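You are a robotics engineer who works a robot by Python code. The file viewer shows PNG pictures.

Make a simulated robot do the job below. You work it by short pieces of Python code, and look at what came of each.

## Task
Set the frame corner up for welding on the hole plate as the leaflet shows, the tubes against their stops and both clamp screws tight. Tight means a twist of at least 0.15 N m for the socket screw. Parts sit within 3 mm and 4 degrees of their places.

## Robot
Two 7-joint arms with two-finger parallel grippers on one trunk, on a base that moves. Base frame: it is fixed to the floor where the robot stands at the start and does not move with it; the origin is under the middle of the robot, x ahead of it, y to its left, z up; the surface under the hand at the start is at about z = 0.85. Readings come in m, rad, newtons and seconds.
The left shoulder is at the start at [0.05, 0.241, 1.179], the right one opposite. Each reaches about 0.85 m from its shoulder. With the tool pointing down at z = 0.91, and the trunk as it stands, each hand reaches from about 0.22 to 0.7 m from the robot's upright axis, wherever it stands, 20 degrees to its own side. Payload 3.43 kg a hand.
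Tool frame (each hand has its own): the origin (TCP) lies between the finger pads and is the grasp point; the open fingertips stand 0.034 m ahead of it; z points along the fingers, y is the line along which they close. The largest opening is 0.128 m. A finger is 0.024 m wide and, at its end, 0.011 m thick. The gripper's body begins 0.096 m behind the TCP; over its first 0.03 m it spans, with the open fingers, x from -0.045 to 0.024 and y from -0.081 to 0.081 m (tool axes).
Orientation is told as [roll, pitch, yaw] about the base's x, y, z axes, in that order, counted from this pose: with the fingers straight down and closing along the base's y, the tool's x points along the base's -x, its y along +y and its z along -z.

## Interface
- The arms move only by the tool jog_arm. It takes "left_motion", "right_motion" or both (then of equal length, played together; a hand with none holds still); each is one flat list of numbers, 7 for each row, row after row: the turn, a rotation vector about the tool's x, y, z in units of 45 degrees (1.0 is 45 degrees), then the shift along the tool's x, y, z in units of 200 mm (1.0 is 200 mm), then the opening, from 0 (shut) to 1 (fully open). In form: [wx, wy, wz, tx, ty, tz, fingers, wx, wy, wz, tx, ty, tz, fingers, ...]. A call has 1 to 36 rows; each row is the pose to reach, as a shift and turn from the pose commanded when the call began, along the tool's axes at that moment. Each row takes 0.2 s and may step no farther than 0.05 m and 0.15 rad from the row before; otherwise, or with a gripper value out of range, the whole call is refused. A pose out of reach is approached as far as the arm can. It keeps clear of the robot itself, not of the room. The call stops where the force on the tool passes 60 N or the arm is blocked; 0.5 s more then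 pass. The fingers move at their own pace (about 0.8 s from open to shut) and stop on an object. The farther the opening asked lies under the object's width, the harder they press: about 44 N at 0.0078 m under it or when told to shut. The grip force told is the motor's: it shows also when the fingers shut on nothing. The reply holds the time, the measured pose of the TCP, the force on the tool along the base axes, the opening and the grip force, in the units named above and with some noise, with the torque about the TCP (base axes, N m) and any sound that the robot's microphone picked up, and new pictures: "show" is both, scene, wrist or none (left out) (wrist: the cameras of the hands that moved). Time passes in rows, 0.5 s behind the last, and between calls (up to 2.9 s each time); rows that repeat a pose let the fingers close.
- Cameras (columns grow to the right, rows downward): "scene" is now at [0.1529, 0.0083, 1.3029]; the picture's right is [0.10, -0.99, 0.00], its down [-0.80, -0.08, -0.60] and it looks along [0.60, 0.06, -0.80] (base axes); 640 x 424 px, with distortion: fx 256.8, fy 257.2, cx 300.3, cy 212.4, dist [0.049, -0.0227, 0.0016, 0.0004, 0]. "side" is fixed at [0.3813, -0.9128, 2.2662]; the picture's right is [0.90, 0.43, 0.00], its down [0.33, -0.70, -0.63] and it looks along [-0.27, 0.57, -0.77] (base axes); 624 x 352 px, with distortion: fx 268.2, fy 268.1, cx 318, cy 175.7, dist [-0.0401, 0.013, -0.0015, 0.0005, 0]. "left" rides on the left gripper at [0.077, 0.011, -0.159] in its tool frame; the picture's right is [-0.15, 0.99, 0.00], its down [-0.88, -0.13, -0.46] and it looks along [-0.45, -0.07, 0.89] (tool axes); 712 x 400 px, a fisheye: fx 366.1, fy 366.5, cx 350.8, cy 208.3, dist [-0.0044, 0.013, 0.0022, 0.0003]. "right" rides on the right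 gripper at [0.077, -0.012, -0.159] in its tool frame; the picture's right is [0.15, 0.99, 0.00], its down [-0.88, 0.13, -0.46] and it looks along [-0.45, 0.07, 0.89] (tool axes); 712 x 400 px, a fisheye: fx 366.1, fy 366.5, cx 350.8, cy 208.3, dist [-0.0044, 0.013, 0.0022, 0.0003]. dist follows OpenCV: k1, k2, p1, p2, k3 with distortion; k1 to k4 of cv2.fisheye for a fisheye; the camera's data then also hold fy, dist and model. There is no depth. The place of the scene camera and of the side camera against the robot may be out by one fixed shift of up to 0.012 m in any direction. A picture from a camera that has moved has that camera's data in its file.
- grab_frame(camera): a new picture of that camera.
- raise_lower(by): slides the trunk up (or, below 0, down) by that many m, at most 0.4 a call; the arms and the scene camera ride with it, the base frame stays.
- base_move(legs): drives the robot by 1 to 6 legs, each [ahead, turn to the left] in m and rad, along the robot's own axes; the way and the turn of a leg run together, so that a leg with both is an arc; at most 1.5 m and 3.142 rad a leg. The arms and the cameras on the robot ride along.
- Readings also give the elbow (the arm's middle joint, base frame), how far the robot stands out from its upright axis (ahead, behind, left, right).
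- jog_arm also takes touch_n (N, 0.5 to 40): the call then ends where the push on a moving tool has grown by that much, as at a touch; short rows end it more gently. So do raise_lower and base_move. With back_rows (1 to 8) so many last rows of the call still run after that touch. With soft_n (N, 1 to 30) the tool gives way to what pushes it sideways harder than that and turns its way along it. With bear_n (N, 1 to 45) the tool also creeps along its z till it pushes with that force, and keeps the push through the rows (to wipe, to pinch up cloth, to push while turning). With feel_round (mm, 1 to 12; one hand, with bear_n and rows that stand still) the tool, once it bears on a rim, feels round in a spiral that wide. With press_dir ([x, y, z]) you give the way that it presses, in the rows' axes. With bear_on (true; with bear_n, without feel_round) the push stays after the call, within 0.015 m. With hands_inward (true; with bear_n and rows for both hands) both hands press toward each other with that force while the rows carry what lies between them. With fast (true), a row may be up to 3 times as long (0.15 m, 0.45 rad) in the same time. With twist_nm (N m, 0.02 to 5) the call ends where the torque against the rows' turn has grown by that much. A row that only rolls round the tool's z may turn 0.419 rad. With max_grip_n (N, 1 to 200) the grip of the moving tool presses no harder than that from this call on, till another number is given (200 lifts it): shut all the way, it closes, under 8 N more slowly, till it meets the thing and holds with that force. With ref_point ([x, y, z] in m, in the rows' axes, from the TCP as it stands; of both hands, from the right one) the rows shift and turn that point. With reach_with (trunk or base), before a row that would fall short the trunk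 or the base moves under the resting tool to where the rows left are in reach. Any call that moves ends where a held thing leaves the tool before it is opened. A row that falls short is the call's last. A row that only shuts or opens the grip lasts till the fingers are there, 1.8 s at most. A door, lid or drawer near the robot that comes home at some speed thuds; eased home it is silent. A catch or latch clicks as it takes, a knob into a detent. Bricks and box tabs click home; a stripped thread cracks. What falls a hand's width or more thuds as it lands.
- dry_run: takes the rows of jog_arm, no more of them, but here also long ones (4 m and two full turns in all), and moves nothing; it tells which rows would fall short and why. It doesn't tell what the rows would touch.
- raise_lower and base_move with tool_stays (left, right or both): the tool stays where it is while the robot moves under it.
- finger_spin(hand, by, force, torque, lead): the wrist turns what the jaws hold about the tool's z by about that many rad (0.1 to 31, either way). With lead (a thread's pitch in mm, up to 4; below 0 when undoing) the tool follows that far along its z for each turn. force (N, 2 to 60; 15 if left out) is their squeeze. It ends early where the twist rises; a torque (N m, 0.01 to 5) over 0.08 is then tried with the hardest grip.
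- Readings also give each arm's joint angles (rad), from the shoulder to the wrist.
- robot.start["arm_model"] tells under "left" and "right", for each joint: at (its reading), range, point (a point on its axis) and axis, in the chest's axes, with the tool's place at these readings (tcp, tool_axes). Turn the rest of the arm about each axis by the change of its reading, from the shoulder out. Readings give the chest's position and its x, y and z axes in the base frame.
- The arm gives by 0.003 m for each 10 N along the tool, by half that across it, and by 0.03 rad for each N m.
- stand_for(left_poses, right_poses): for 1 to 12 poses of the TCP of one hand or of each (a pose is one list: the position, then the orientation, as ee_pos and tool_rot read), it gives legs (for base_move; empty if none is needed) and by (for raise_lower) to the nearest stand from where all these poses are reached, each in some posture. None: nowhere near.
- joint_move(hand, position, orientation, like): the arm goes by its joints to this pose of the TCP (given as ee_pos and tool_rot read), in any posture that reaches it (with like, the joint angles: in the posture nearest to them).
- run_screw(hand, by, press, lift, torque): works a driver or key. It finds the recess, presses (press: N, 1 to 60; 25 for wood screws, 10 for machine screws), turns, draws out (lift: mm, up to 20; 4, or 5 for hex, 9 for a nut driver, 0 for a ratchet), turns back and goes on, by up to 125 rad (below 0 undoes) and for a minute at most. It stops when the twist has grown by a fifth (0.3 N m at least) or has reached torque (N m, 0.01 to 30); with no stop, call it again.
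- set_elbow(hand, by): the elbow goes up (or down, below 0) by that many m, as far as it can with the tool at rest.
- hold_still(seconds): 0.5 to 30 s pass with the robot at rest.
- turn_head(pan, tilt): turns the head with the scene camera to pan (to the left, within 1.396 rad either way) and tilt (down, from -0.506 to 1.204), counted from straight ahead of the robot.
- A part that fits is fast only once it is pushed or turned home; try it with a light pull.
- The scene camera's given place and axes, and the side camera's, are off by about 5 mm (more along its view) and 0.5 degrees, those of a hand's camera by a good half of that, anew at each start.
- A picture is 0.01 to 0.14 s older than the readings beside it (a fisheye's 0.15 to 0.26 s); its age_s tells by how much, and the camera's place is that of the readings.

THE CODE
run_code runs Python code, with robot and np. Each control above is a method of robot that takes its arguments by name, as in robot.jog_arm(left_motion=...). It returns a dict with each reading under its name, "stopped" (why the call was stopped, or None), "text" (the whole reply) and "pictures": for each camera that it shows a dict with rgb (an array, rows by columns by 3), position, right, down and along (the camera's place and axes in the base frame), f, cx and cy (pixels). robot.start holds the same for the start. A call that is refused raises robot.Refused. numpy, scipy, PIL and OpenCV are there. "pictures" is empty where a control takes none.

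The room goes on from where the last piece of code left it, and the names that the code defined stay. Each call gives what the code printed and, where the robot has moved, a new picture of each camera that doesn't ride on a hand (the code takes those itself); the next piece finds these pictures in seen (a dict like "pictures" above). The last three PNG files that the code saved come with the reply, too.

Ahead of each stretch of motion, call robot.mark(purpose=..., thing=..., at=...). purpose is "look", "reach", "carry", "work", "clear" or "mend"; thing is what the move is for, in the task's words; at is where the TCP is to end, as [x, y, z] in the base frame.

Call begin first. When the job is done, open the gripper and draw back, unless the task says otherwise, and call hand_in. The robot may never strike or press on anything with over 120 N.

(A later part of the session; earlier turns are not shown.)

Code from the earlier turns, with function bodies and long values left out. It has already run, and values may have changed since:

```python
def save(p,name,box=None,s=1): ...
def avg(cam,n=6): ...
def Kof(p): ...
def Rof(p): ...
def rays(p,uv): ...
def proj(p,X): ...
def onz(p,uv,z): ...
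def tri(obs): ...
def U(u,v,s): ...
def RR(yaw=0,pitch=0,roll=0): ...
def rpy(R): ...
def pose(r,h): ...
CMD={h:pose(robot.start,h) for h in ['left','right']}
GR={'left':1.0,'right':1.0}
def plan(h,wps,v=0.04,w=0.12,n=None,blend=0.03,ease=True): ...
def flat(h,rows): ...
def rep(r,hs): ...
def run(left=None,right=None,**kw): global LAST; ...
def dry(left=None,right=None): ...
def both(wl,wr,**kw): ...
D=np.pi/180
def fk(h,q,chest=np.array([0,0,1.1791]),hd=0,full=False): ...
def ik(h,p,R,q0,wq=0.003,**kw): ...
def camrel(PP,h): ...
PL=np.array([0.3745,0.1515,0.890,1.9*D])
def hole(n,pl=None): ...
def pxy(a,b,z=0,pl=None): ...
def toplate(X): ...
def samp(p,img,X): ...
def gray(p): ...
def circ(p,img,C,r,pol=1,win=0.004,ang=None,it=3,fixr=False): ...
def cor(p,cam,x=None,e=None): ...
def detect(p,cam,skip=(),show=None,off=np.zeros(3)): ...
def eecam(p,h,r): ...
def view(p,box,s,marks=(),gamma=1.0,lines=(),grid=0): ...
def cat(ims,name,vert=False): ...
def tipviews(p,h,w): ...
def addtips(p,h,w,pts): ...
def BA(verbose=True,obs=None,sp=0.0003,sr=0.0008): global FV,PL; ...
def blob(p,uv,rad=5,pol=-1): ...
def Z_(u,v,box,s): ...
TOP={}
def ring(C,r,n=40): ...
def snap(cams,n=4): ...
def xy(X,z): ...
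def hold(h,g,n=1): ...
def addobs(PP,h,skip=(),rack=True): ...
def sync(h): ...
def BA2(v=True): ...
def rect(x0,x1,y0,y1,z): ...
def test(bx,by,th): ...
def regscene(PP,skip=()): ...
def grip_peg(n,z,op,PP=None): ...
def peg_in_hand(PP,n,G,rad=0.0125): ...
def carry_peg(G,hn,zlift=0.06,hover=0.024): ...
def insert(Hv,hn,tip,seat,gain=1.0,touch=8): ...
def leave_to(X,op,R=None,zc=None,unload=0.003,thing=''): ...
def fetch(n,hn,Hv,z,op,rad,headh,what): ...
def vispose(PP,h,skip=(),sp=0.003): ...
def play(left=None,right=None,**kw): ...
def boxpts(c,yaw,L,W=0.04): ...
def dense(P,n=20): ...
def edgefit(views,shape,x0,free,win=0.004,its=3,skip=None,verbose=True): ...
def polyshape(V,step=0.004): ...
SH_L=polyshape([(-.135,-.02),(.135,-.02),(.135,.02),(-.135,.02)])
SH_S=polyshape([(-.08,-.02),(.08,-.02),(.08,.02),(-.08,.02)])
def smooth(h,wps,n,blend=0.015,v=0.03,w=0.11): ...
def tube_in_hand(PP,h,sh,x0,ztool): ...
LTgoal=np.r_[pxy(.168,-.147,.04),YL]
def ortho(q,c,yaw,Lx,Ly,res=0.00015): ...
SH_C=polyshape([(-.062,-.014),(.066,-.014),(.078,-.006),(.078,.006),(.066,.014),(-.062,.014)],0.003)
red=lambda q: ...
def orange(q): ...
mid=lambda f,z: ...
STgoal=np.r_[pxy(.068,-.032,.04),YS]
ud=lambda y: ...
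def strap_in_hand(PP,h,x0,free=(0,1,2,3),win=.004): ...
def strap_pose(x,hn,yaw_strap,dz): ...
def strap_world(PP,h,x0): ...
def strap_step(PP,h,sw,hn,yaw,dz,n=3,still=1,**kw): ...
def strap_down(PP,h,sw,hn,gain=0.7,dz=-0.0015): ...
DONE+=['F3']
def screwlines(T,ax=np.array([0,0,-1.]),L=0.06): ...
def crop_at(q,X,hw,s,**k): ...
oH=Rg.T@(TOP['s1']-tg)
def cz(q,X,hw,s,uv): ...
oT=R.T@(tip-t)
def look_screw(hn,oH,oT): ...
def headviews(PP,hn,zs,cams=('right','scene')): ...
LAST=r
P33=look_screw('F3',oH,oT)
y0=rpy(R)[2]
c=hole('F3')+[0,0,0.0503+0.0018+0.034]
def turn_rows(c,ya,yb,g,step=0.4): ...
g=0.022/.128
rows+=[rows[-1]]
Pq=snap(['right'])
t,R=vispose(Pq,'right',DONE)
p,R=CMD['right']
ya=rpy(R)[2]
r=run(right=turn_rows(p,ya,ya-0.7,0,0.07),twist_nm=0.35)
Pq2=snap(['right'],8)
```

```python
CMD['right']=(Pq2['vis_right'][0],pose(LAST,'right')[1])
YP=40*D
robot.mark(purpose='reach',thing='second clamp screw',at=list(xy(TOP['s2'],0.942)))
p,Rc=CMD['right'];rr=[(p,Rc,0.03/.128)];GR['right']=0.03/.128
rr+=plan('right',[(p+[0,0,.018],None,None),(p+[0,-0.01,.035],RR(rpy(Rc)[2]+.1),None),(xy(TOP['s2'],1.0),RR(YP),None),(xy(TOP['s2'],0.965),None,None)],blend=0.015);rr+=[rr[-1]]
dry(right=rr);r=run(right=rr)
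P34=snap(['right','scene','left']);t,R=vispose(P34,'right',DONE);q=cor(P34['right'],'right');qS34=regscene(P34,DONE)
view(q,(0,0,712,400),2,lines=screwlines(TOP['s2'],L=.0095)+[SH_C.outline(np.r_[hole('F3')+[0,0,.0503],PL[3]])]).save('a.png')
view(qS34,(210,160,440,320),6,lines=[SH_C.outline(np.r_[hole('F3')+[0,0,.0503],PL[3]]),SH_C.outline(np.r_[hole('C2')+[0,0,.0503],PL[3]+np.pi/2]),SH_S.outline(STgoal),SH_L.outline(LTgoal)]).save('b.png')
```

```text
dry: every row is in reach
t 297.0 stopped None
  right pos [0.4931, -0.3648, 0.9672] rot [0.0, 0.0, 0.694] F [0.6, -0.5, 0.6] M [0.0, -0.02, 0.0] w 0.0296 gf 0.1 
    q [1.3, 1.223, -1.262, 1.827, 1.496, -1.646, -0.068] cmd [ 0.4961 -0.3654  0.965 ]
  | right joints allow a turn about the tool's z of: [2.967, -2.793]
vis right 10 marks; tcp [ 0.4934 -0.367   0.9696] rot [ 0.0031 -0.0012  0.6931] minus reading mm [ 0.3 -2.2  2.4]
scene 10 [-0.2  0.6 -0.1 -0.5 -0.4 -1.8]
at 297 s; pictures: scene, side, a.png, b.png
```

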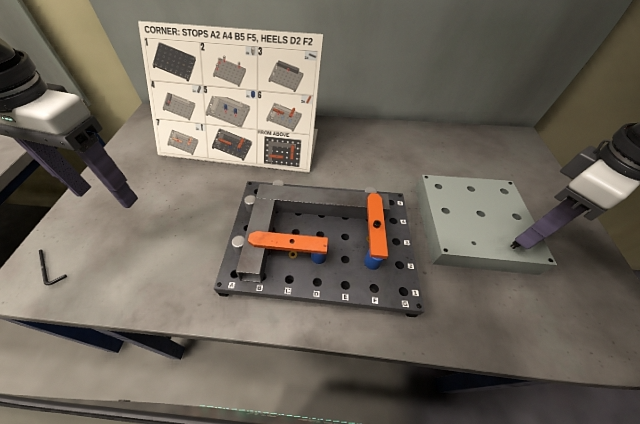

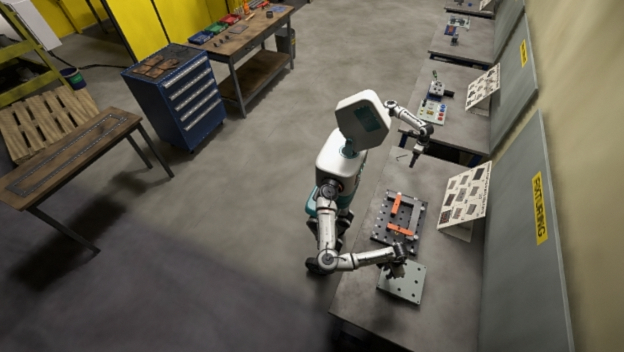

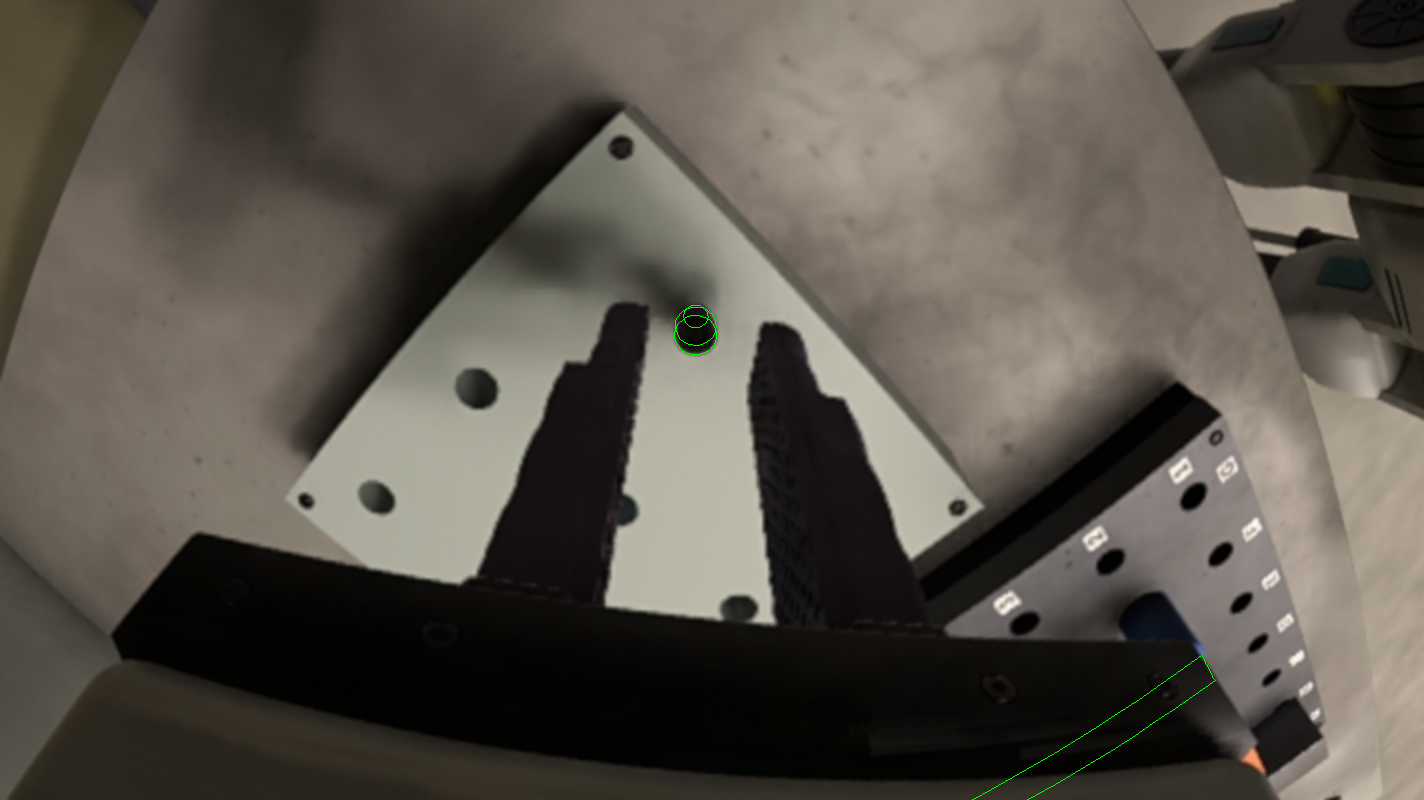

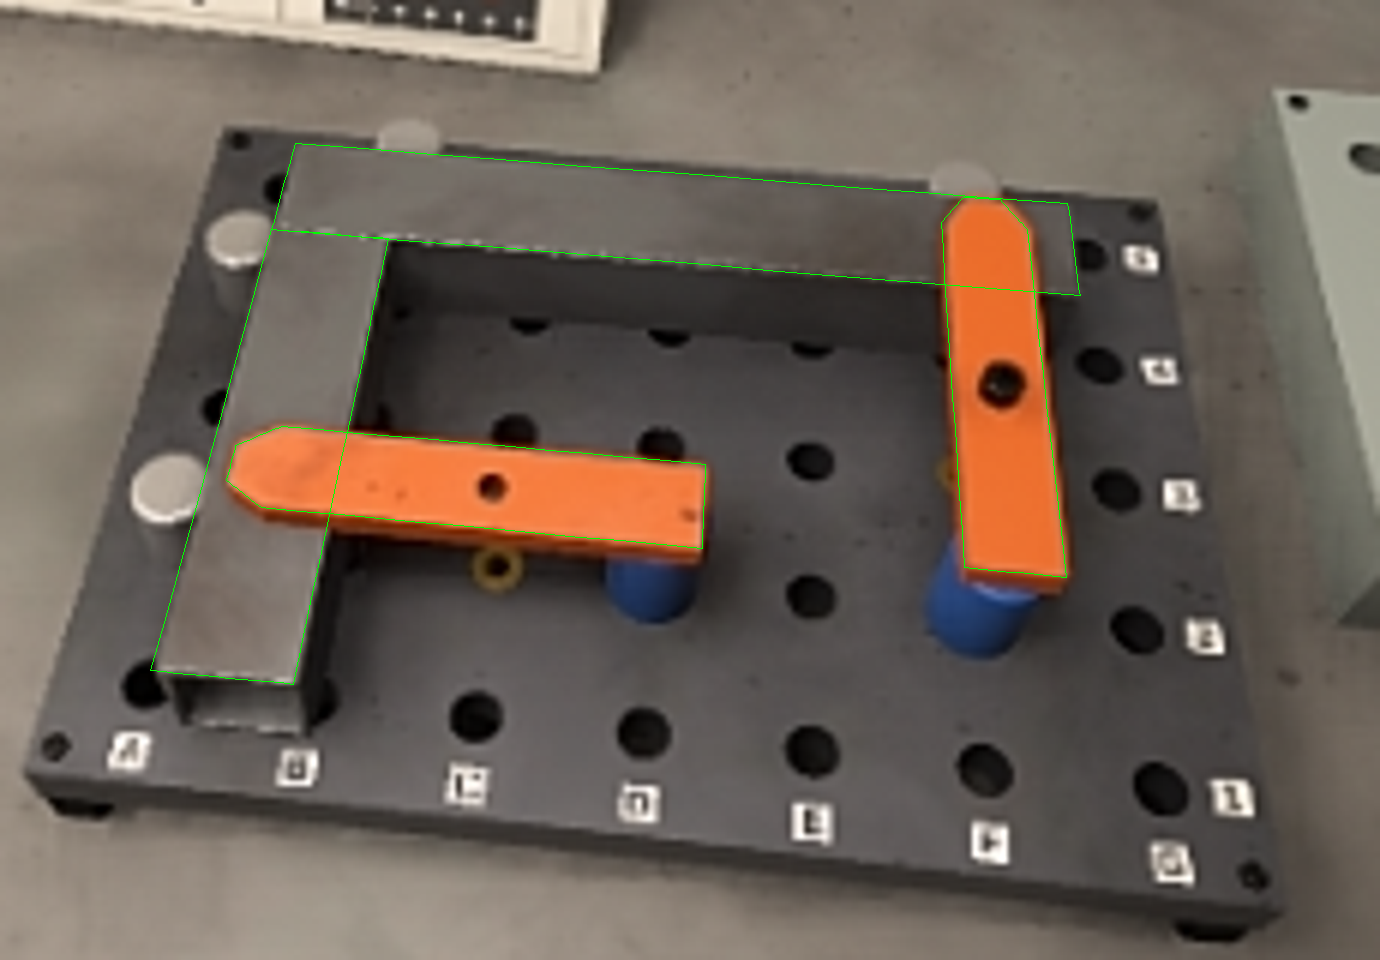

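```python
CMD['right']=P34['vis_right']
rr=plan('right',[(xy(TOP['s2']-[0.0003,0,0],0.9425),RR(YP),0.028)],v=0.009);rr+=[rr[-1]]
r=run(right=rr)
P35=snap(['right']);t,R=vispose(P35,'right',DONE);q=cor(P35['right'],'right');print('head in tool',R.T@(TOP['s2']-t)*1e3)
crop_at(q,TOP['s2']-[0,0,.006],40,10,lines=screwlines(TOP['s2'],L=.0095),gamma=.6).save('a.png')
```

```text
t 299.0 stopped None
  right pos [0.4977, -0.3637, 0.9395] rot [-0.006, 0.006, 0.698] F [0.3, 0.5, 0.4] M [-0.01, -0.01, -0.01] w 0.0285 gf 0.1 
    q [1.251, 1.197, -1.286, 1.805, 1.45, -1.588, -0.073] cmd [ 0.4958 -0.3654  0.9425]
  | right joints allow a turn about the tool's z of: [2.967, -2.793]
vis right 9 marks; tcp [ 0.4978 -0.3635  0.9399] rot [-0.0039  0.0046  0.6992] minus reading mm [0.1 0.2 0.4]
head in tool [ 2.4324 -0.3021 25.1025]
at 299 s; pictures: scene, side, a.png
```

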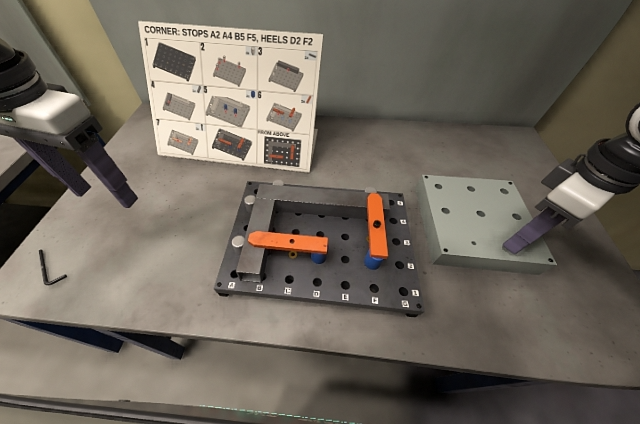

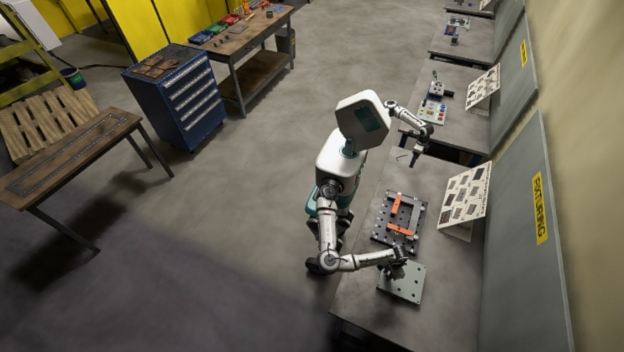

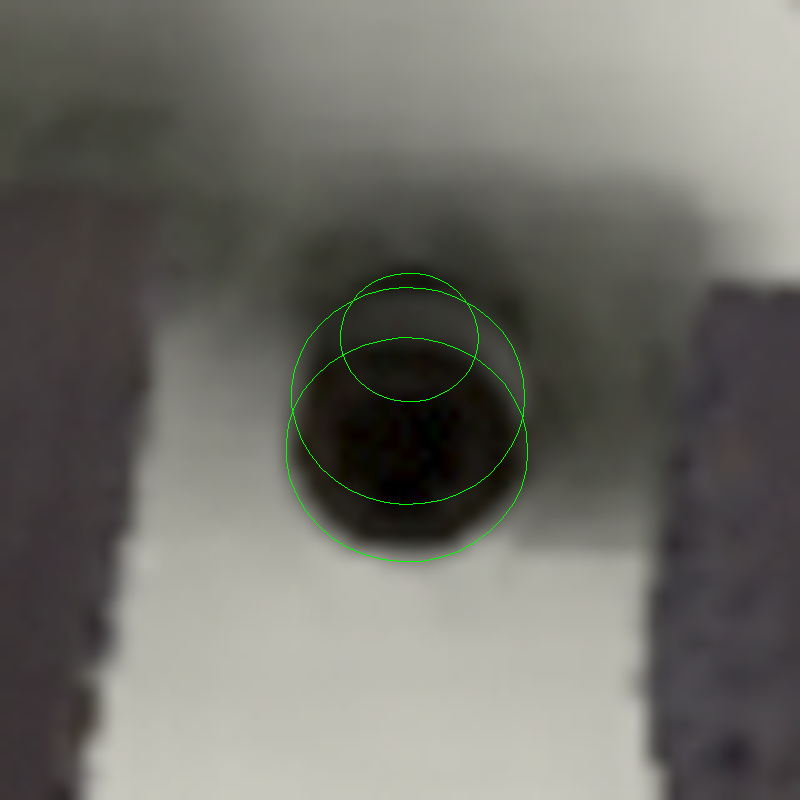

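```python
p,Rc=CMD['right'];p=p+R@np.array([0.0013,0,0])+[0,0,0.001]
r=run(right=[(p,Rc,GR['right']),(p,Rc,GR['right']),(p,Rc,0.0)])
GS2=snap(['right']);tg,Rg=vispose(GS2,'right',DONE);oH=Rg.T@(TOP['s2']-tg);print('head in tool',oH*1e3)
assert abs(r['right_width']-0.012)<0.002
robot.mark(purpose='carry',thing='clamp screw to the C2 strap',at=list(hole('C2')+[0,0,0.095]))
A=hole('C2');p=CMD['right'][0];YC=95*D
rows=smooth('right',[(p+[0,0,0.07],None,0),(xy(p,1.035),None,0),(xy(p*.8+.2*A,1.062),RR(YP*.8+.2*YC),0),(xy(A,1.06),RR(YC),0),(xy(A,1.047),None,0)],25,blend=0.012);rows+=[rows[-1]]
print([tuple(np.round(x[0],3).tolist()) for x in rows[::2]])
dry(right=rows);r=run(right=rows)
P36=snap(['right','left','scene'],8);t,R=vispose(P36,'right',DONE);q=cor(P36['right'],'right');qS36=regscene(P36,DONE);vispose(P36,'left',DONE);ql=cor(P36['left'],'left')
T=t+R@oH;Ls=[ring(T,.0065),ring(T+R[:,2]*.063,.0032),ring(hole('C2')+[0,0,.0503],.0045)];C0=T-[0,0,.055]
cat([crop_at(qq,C0,30,9,lines=Ls,gamma=.6) for qq in (q,qS36,ql)],'a.png')
```

```text
t 300.0 stopped None
  right pos [0.4968, -0.3651, 0.9403] rot [-0.006, 0.006, 0.698] F [-0.3, 0.6, 0.3] M [0.0, -0.05, -0.02] w 0.012 gf 44.4 
    q [1.251, 1.203, -1.283, 1.808, 1.452, -1.59, -0.075] cmd [ 0.4948 -0.3663  0.9435]
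  | right joints allow a turn about the tool's z of: [2.967, -2.793]
vis right 9 marks; tcp [ 0.497  -0.3645  0.9411] rot [-0.0037  0.0047  0.6997] minus reading mm [0.2 0.6 0.8]
head in tool [ 1.1752 -0.0932 26.2658]
[(0.495, -0.366, 0.945), (0.495, -0.366, 0.958), (0.495, -0.366, 0.992), (0.493, -0.357, 1.038), (0.484, -0.301, 1.056), (0.474, -0.244, 1.062), (0.465, -0.186, 1.061), (0.455, -0.127, 1.061), (0.445, -0.068, 1.061), (0.436, -0.012, 1.06), (0.428, 0.032, 1.06), (0.426, 0.048, 1.053), (0.426, 0.048, 1.047)]
dry: every row is in reach
t 305.4 stopped None
  right pos [0.428, 0.0513, 1.0406] rot [-0.001, 0.009, 1.661] F [-0.1, 0.1, 0.2] M [-0.01, -0.01, -0.02] w 0.012 gf 43.8 
    q [1.644, 0.099, -1.428, 1.651, 1.655, -1.723, -0.061] cmd [0.4257 0.0482 1.047 ]
  | right joints allow a turn about the tool's z of: [3.665, -2.793]
vis right 5 marks; tcp [0.4267 0.051  1.0417] rot [-0.0008  0.0089  1.661 ] minus reading mm [-1.3 -0.3  1.1]
scene 9 [-0.2  0.3 -0.3 -0.2 -0.5 -1.1]
vis left 6 marks; tcp [0.4396 0.3626 1.0297] rot [ 0.006   0.0067 -0.1393] minus reading mm [-1.2 -0.4 -0. ]
at 305 s; pictures: scene, side, a.png
```

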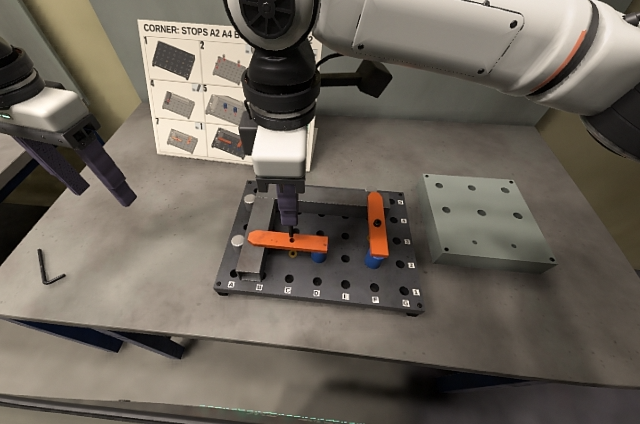

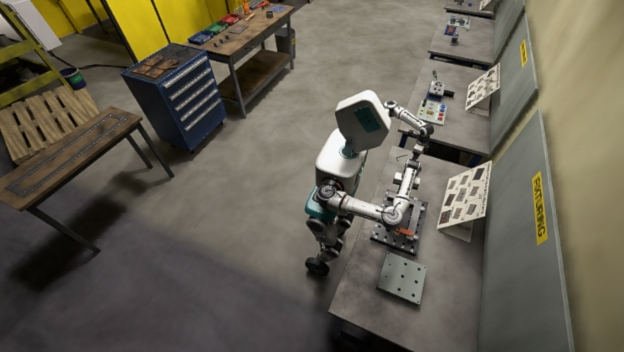

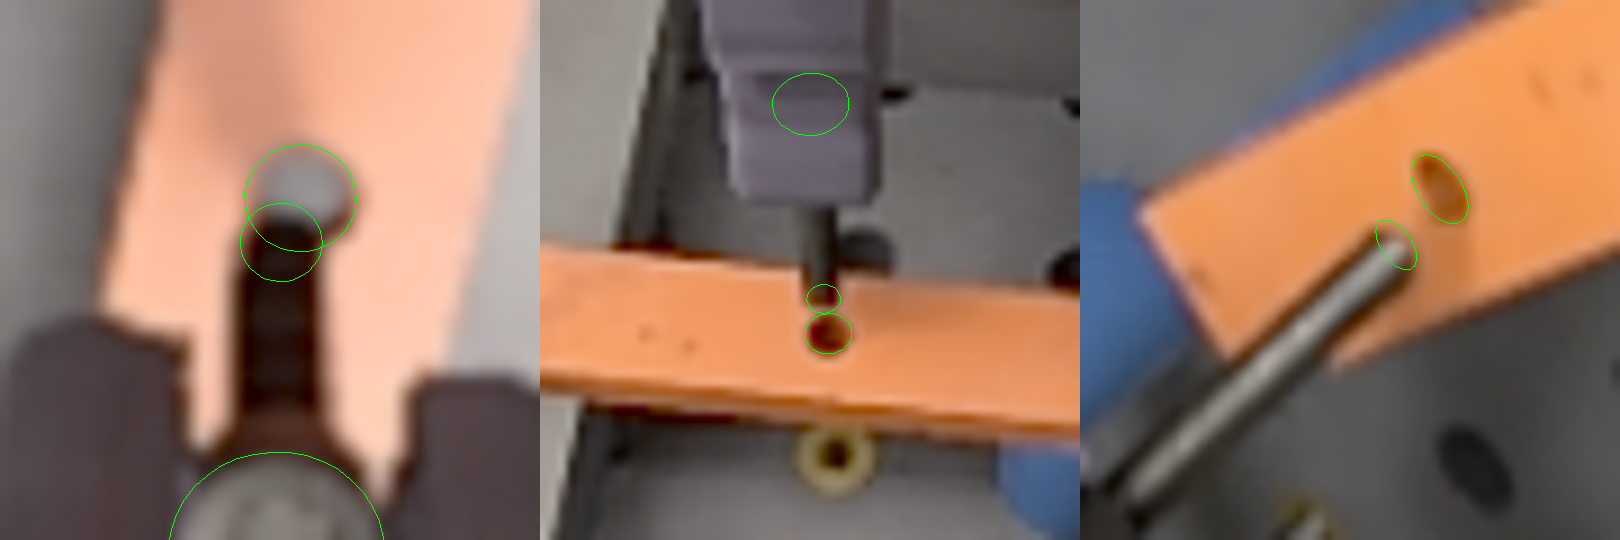

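```python
tip,res=tri([(q,cz(q,C0,30,9,(281,252))),(qS36,cz(qS36,C0,30,9,(281,295))),(ql,cz(ql,C0,30,9,(313,247)))]);oT=R.T@(tip-t);print('tip',(tip-hole('C2'))*1e3,res,'in tool',oT*1e3)
hh,res=tri([(q,cz(q,C0,30,9,(301,196))),(qS36,cz(qS36,C0,30,9,(288,334))),(ql,cz(ql,C0,30,9,(360,189)))]);print('hole',(hh-hole('C2'))*1e3,res)
CMD['right']=(t,R)
robot.mark(purpose='work',thing='clamp screw through the strap into bush C2',at=list(hole('C2')+[0,0,0.089]))
d=hole('C2')+[0,0,0.054]-tip;d[:2]*=0.65
rows=[(t+np.r_[d[:2]*a,d[2]*b],R,0) for a,b in ((.5,.25),(1,.6),(1,1),(1,1))]
r=run(right=rows)
P37=snap(['right','left'],8);t,R=vispose(P37,'right',DONE);q=cor(P37['right'],'right');vispose(P37,'left',DONE);ql=cor(P37['left'],'left')
tip=t+R@oT;print('tip',(tip-hole('C2'))*1e3)
Ls=[ring(tip,.0032),ring(hole('C2')+[0,0,.0503],.0045)]
cat([crop_at(qq,tip,30,9,lines=Ls,gamma=.6) for qq in (q,ql)],'a.png')
```

```text
tip [ 1.2969  1.4052 61.8056] [array([-0.1,  0. ]), array([-0. ,  0.1]), array([-0. ,  0.2])] in tool [ 0.6864 -0.0757 88.2381]
hole [-0.0053 -0.0443 50.1634] [array([-0. ,  0.2]), array([0.1, 0. ]), array([ 0., -0.])]
t 306.4 stopped None
  right pos [0.4273, 0.0489, 1.032] rot [-0.001, 0.009, 1.661] F [0.3, 0.0, -0.8] M [-0.02, -0.04, 0.0] w 0.0119 gf 43.8 
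    q [1.628, 0.105, -1.438, 1.665, 1.641, -1.712, -0.056] cmd [0.4259 0.0501 1.0339]
  | right joints allow a turn about the tool's z of: [3.665, -2.793]
vis right 5 marks; tcp [0.4255 0.0496 1.0339] rot [-0.0007  0.0087  1.6605] minus reading mm [-1.8  0.7  1.9]
vis left 6 marks; tcp [0.4395 0.3625 1.0297] rot [ 0.0061  0.0068 -0.1392] minus reading mm [-1.3 -0.6  0. ]
tip [ 0.0365 -0.0234 54.0106]
at 306 s; pictures: scene, side, a.png
```

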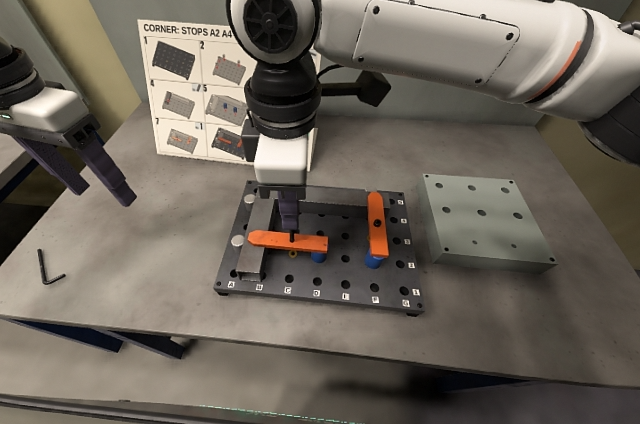

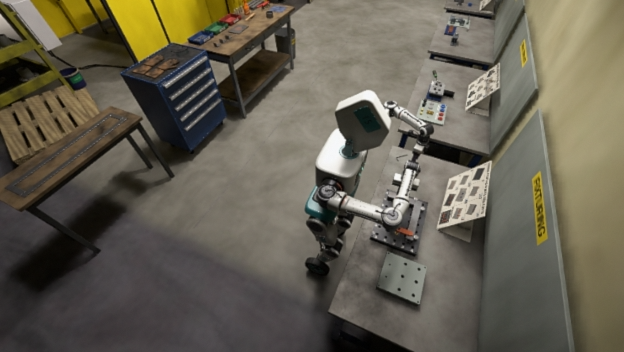

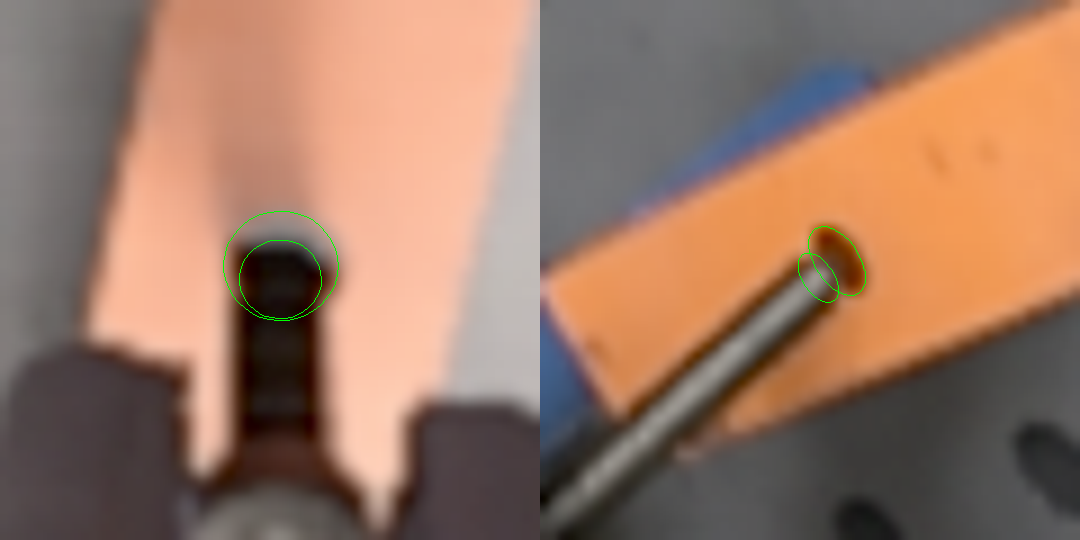

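```python
CMD['right']=(t,R);dz=(tip[2]-PL[2])-0.005
rows=[(t-[0,0,dz*(k+1)/10],R,0) for k in range(10)];rows+=[rows[-1]]
r=run(right=rows,touch_n=3)
P38=look_screw('C2',oH,oT)
```

```text
t 308.9 stopped None
  right pos [0.4261, 0.0491, 0.9843] rot [-0.001, 0.009, 1.661] F [-0.4, -0.2, -0.8] M [0.01, 0.01, 0.01] w 0.0119 gf 44.4 
    q [1.55, 0.115, -1.517, 1.689, 1.553, -1.634, -0.051] cmd [0.4255 0.0496 0.9849]
  | right joints allow a turn about the tool's z of: [3.142, -2.793]
vis right 5 marks; tcp [0.4249 0.0494 0.9843] rot [-0.0007  0.0088  1.6608] minus reading mm [-1.2  0.3 -0. ]
scene 10 [-0.2  0.6 -0.3 -0.2 -0.4 -2. ]
vis left 5 marks; tcp [0.4397 0.3624 1.0293] rot [ 0.0057  0.007  -0.1396] minus reading mm [-1.1 -0.6 -0.4]
tip by hand pose [-0.5329 -0.1604  4.4355] head [-0.5623 -0.1035 66.4098]
at 309 s; pictures: scene, side, a.png
```

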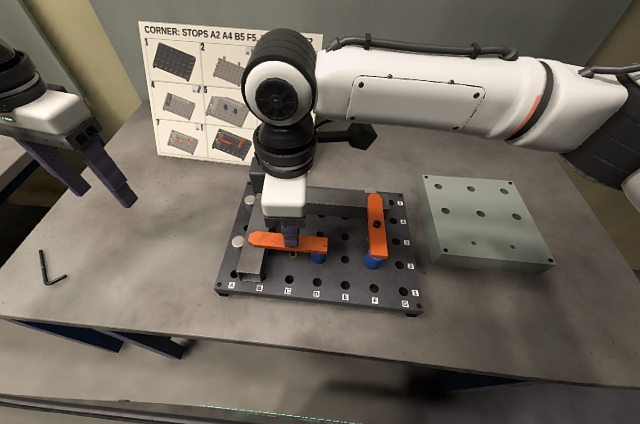

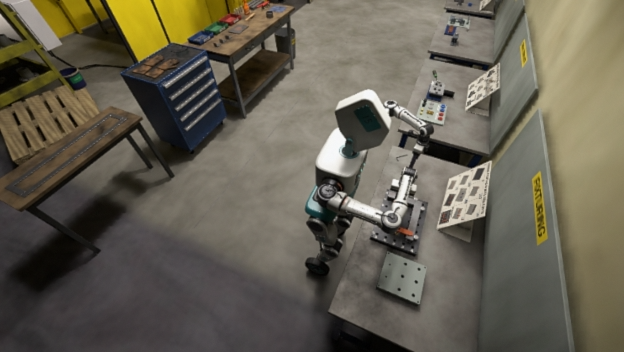

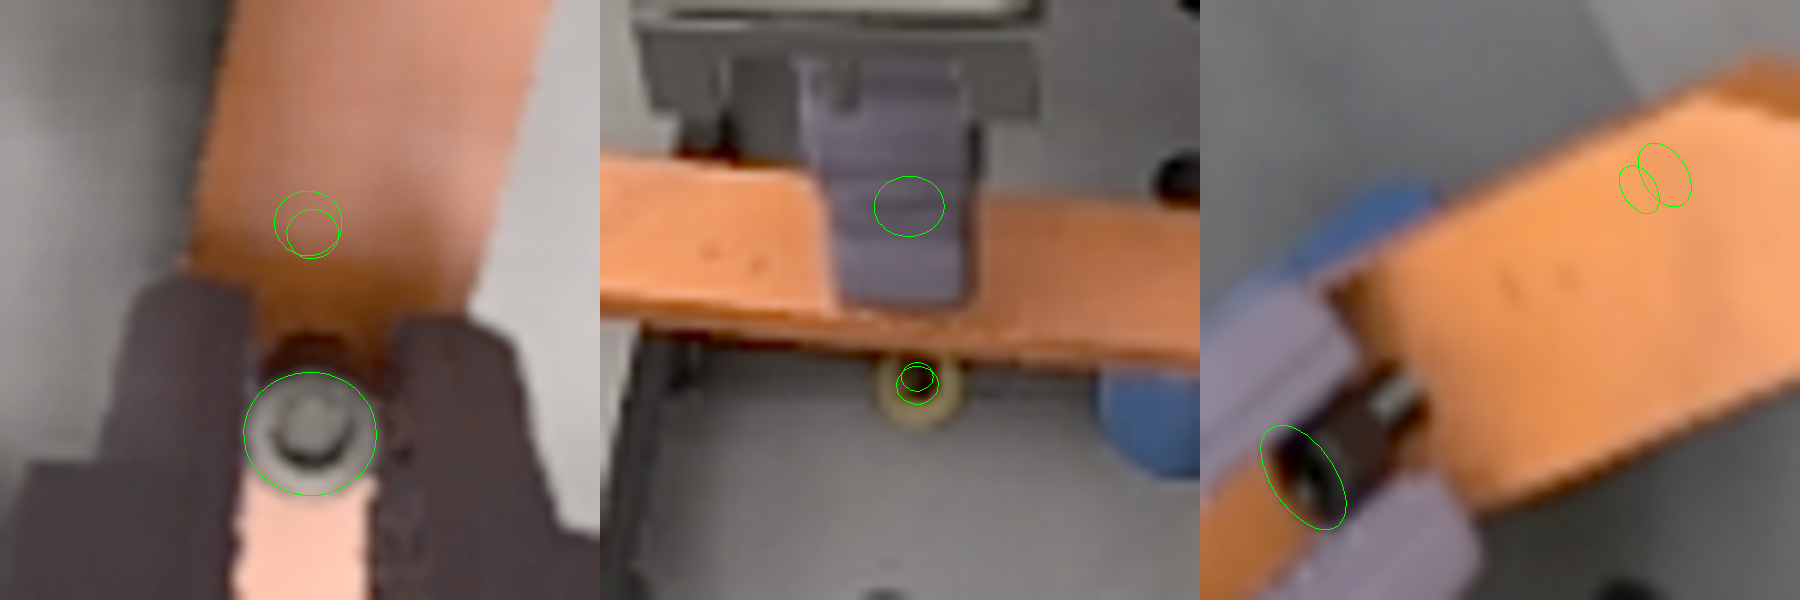

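```python
t,R=P38['vis_right'];CMD['right']=(t,R)
d=np.array([0.00015,0,0])
rows=[(t+d*min(1,(k+1)/2)-[0,0,z*1e-3],R,0) for k,z in enumerate((1,2.5,4,5.5,7,8.5,9.5,9.5))]
r=run(right=rows,touch_n=3)
P39=look_screw('C2',oH,oT)
```

```text
t 310.2 stopped stopped in row 4 (right hand): the force on the tool changed by as much as was asked; the commanded pose now lies on the row's line, as far along as the tool got
  right pos [0.4262, 0.0491, 0.9816] rot [0.001, 0.011, 1.661] F [-0.5, -0.5, 0.7] M [-0.03, 0.04, 0.02] w 0.0119 gf 44.2 
    q [1.543, 0.113, -1.522, 1.686, 1.548, -1.63, -0.054] cmd [0.4262 0.0491 0.9816]
  | right joints allow a turn about the tool's z of: [3.142, -2.793]
  | stopped in row 4 (right hand): the force on the tool changed by as much as was asked; the commanded pose now lies on the row's line, as far along as the tool got
vis right 5 marks; tcp [0.4254 0.0494 0.9809] rot [0.0013 0.0107 1.6608] minus reading mm [-0.8  0.3 -0.7]
scene 10 [-0.2  0.6 -0.2 -0.3 -0.3 -1.8]
vis left 5 marks; tcp [0.4398 0.3625 1.0293] rot [ 0.0058  0.007  -0.1396] minus reading mm [-0.9 -0.6 -0.4]
tip by hand pose [-0.1896 -0.4342  1.0879] head [-0.11   -0.2507 63.0618]
at 310 s; pictures: scene, side, a.png
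```

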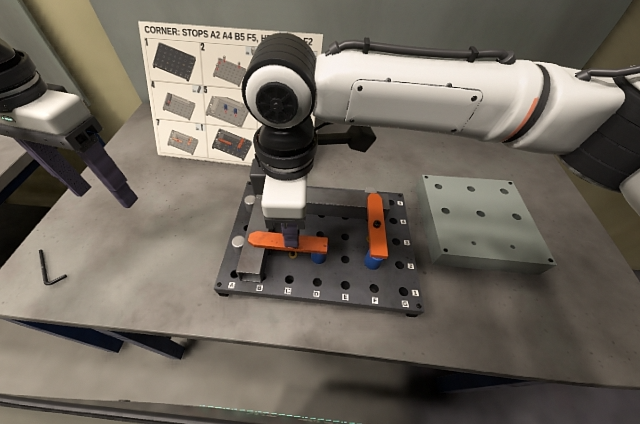

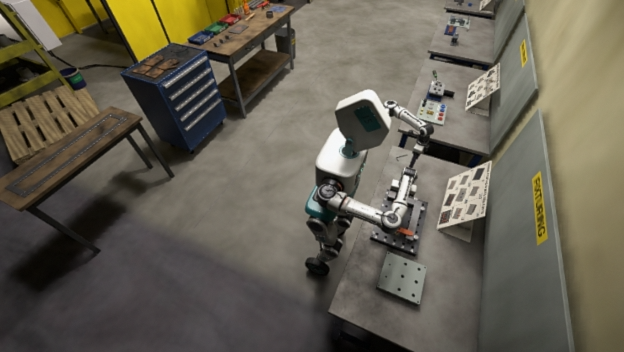

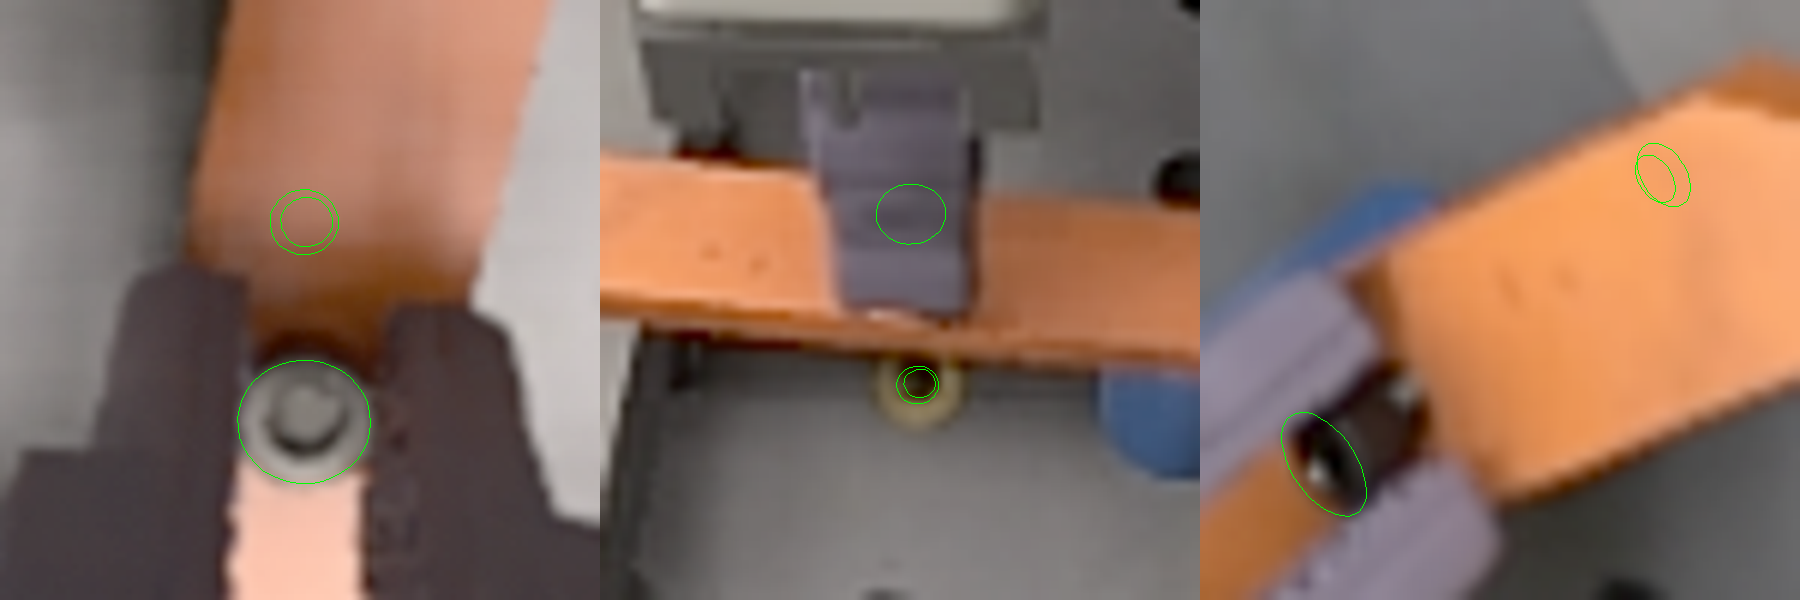

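```python
robot.mark(purpose='work',thing='clamp screw C2',at=list(hole('C2')+[0,0,0.086]))
r=robot.finger_spin(hand='right',by=6.3,lead=1.25,force=15);LAST=r;sync('right');GR['right']=r['right_width']/.128;rep(r,['right']);print(r['right_elbow'])
P40=look_screw('C2',oH,oT)
def hv(PP,hn,zs):
    ims=[]
    for c,hw,s in (('right',20,14),('left',14,20)):
        q=cor(PP[c],c);T=hole(hn)+[0,0,zs];ims.append(crop_at(q,hole(hn)+[0,0,.057],hw,s,lines=[ring(T,.0062),ring(T-[0,0,.0075],.0062)],gamma=.6))
    return cat(ims,None)
cat([hv(P39,'C2',.0625),hv(P40,'C2',.0625)],'b.png',True)
```

```text
t 335.5 stopped None
  right pos [0.4265, 0.0485, 0.9786] rot [-0.002, 0.006, 1.631] F [-0.9, -0.6, -0.8] M [-0.01, -0.03, 0.0] w 0.0212 gf 0.1 
    q [1.41, 0.105, -1.388, 1.693, 1.428, -1.758, -0.031] cmd [0.4265 0.0485 0.9786]
  | fingers rolled: 6.301
  | strokes: 4
[0.4138, -0.2471, 1.1651]
vis right 5 marks; tcp [0.4253 0.0489 0.9795] rot [-0.0015  0.0057  1.6293] minus reading mm [-1.2  0.4  0.9]
scene 10 [-0.1  0.6 -0.4 -0.3 -0.4 -2. ]
vis left 5 marks; tcp [0.4396 0.3624 1.0296] rot [ 0.0061  0.0069 -0.1394] minus reading mm [-1.2 -0.6 -0.1]
tip by hand pose [-0.1519 -0.3944 -0.3227] head [-0.2169 -0.5319 61.6514]
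at 336 s; pictures: scene, side, a.png, b.png
```

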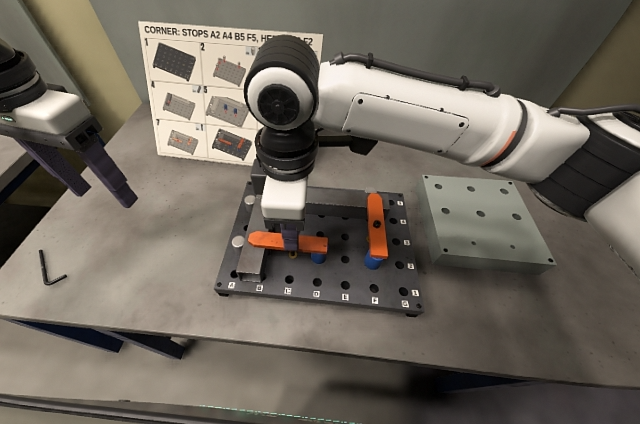

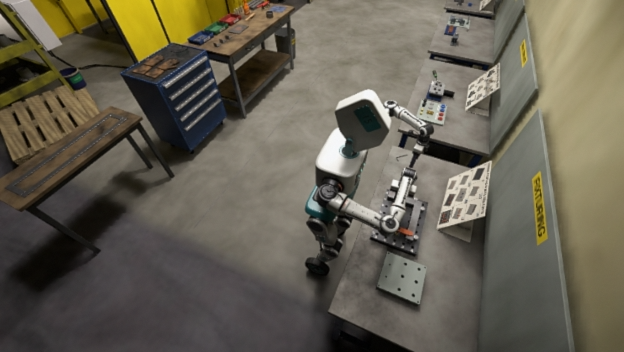

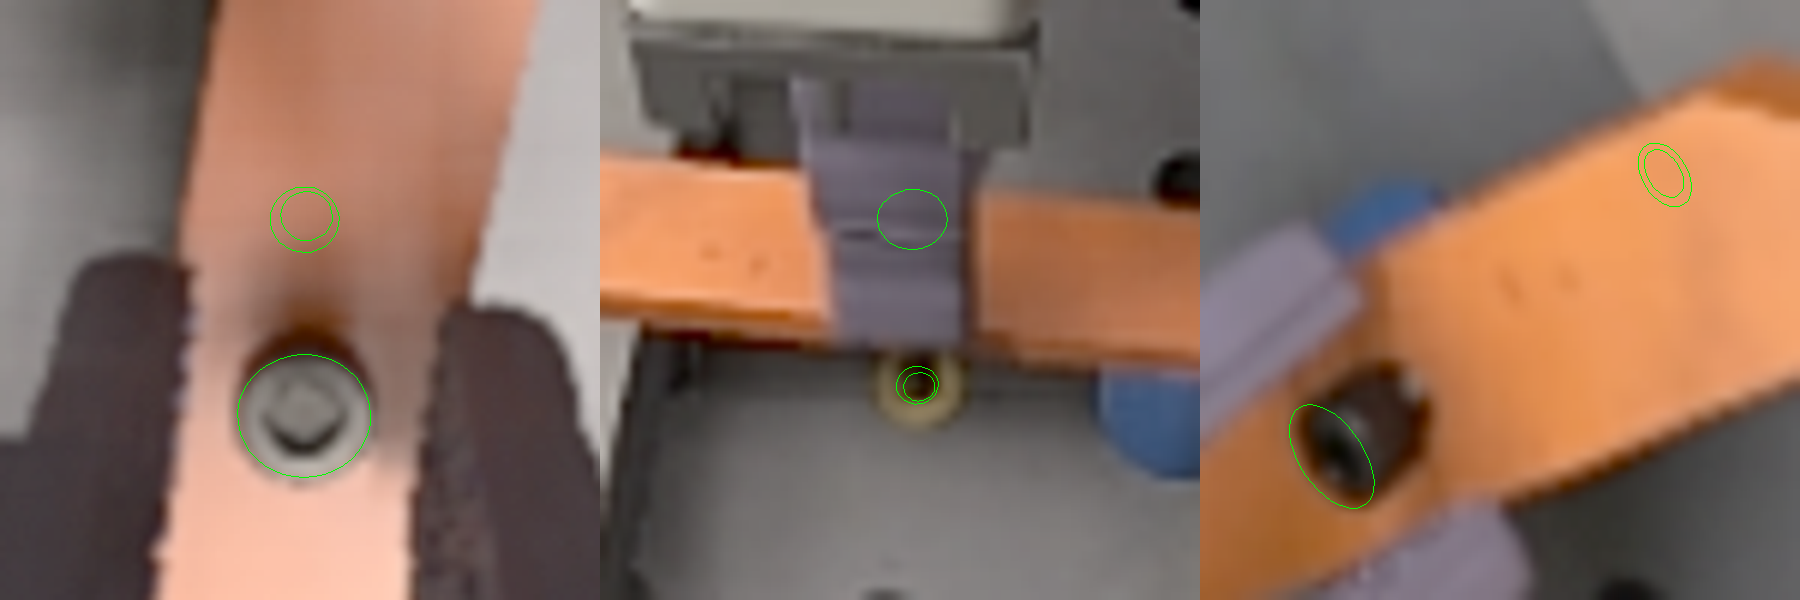

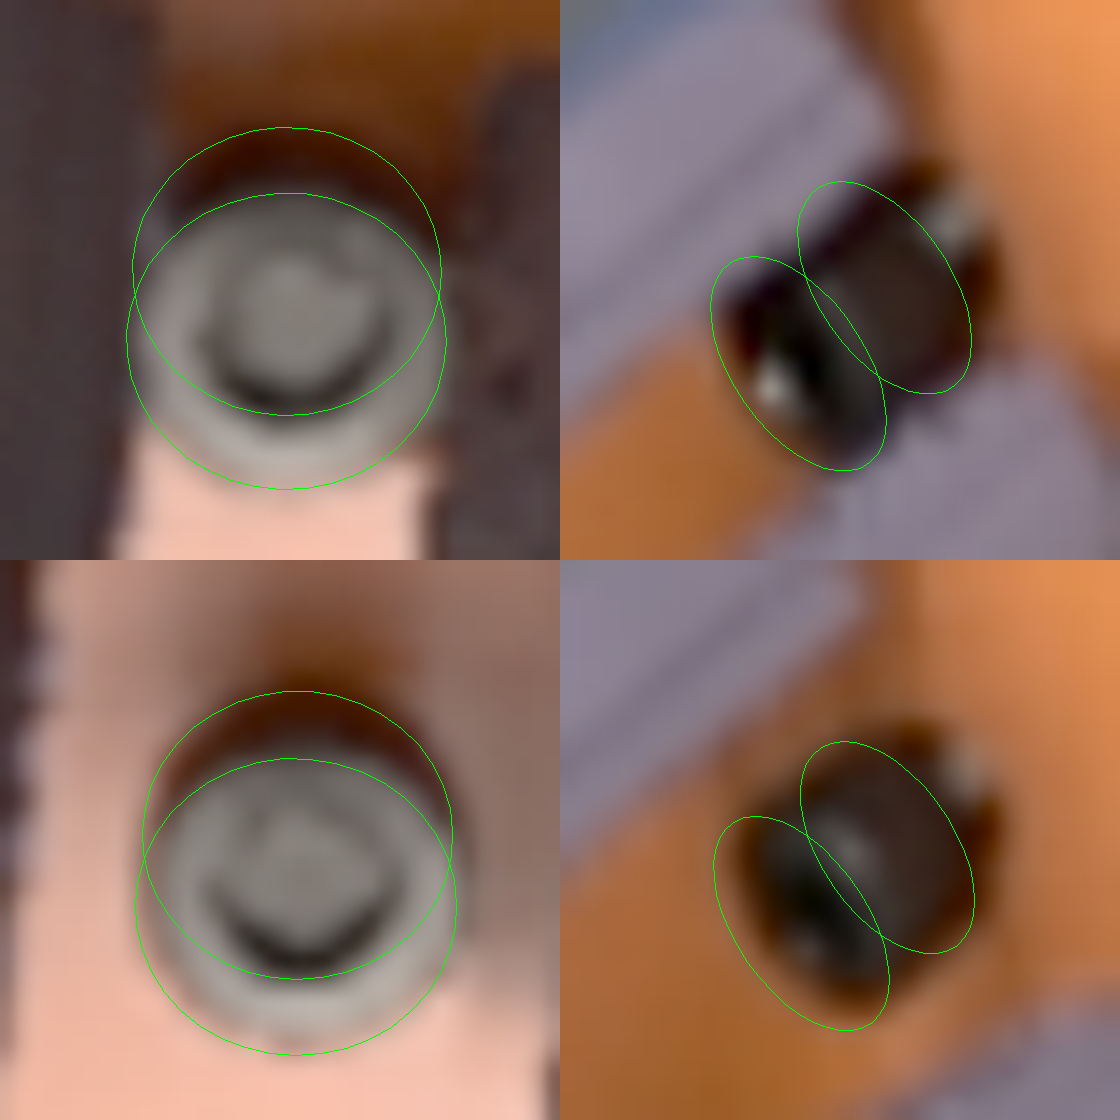

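```python
r=robot.finger_spin(hand='right',by=23,lead=0.4,force=15);LAST=r;sync('right');GR['right']=r['right_width']/.128;rep(r,['right']);print(r['right_elbow'])
P41=look_screw('C2',oH,oT)
hv(P41,'C2',.0578).save('b.png')
```

```text
t 404.1 stopped None
  right pos [0.4268, 0.0482, 0.9758] rot [-0.016, -0.011, -1.0] F [0.8, -0.8, 0.3] M [0.03, -0.02, 0.0] w 0.0206 gf 0.0 
    q [1.169, 0.021, -1.143, 1.672, 1.187, -2.012, 2.52] cmd [0.4268 0.0482 0.9758]
  | fingers rolled: 21.468
  | strokes: 8
[0.3953, -0.2214, 1.0946]
vis right 7 marks; tcp [0.4267 0.0476 0.9756] rot [-0.0153 -0.0101 -1.0026] minus reading mm [-0.1 -0.6 -0.2]
scene 9 [-0.2  0.5 -0.2 -0.7 -0.3 -0.6]
vis left 4 marks; tcp [0.4396 0.3624 1.0295] rot [ 0.0061  0.0071 -0.1394] minus reading mm [-1.2 -0.6 -0.2]
tip by hand pose [-0.1117 -1.5003 -4.3102] head [ 0.0737 -0.0558 57.647 ]
at 404 s; pictures: scene, side, a.png, b.png
```

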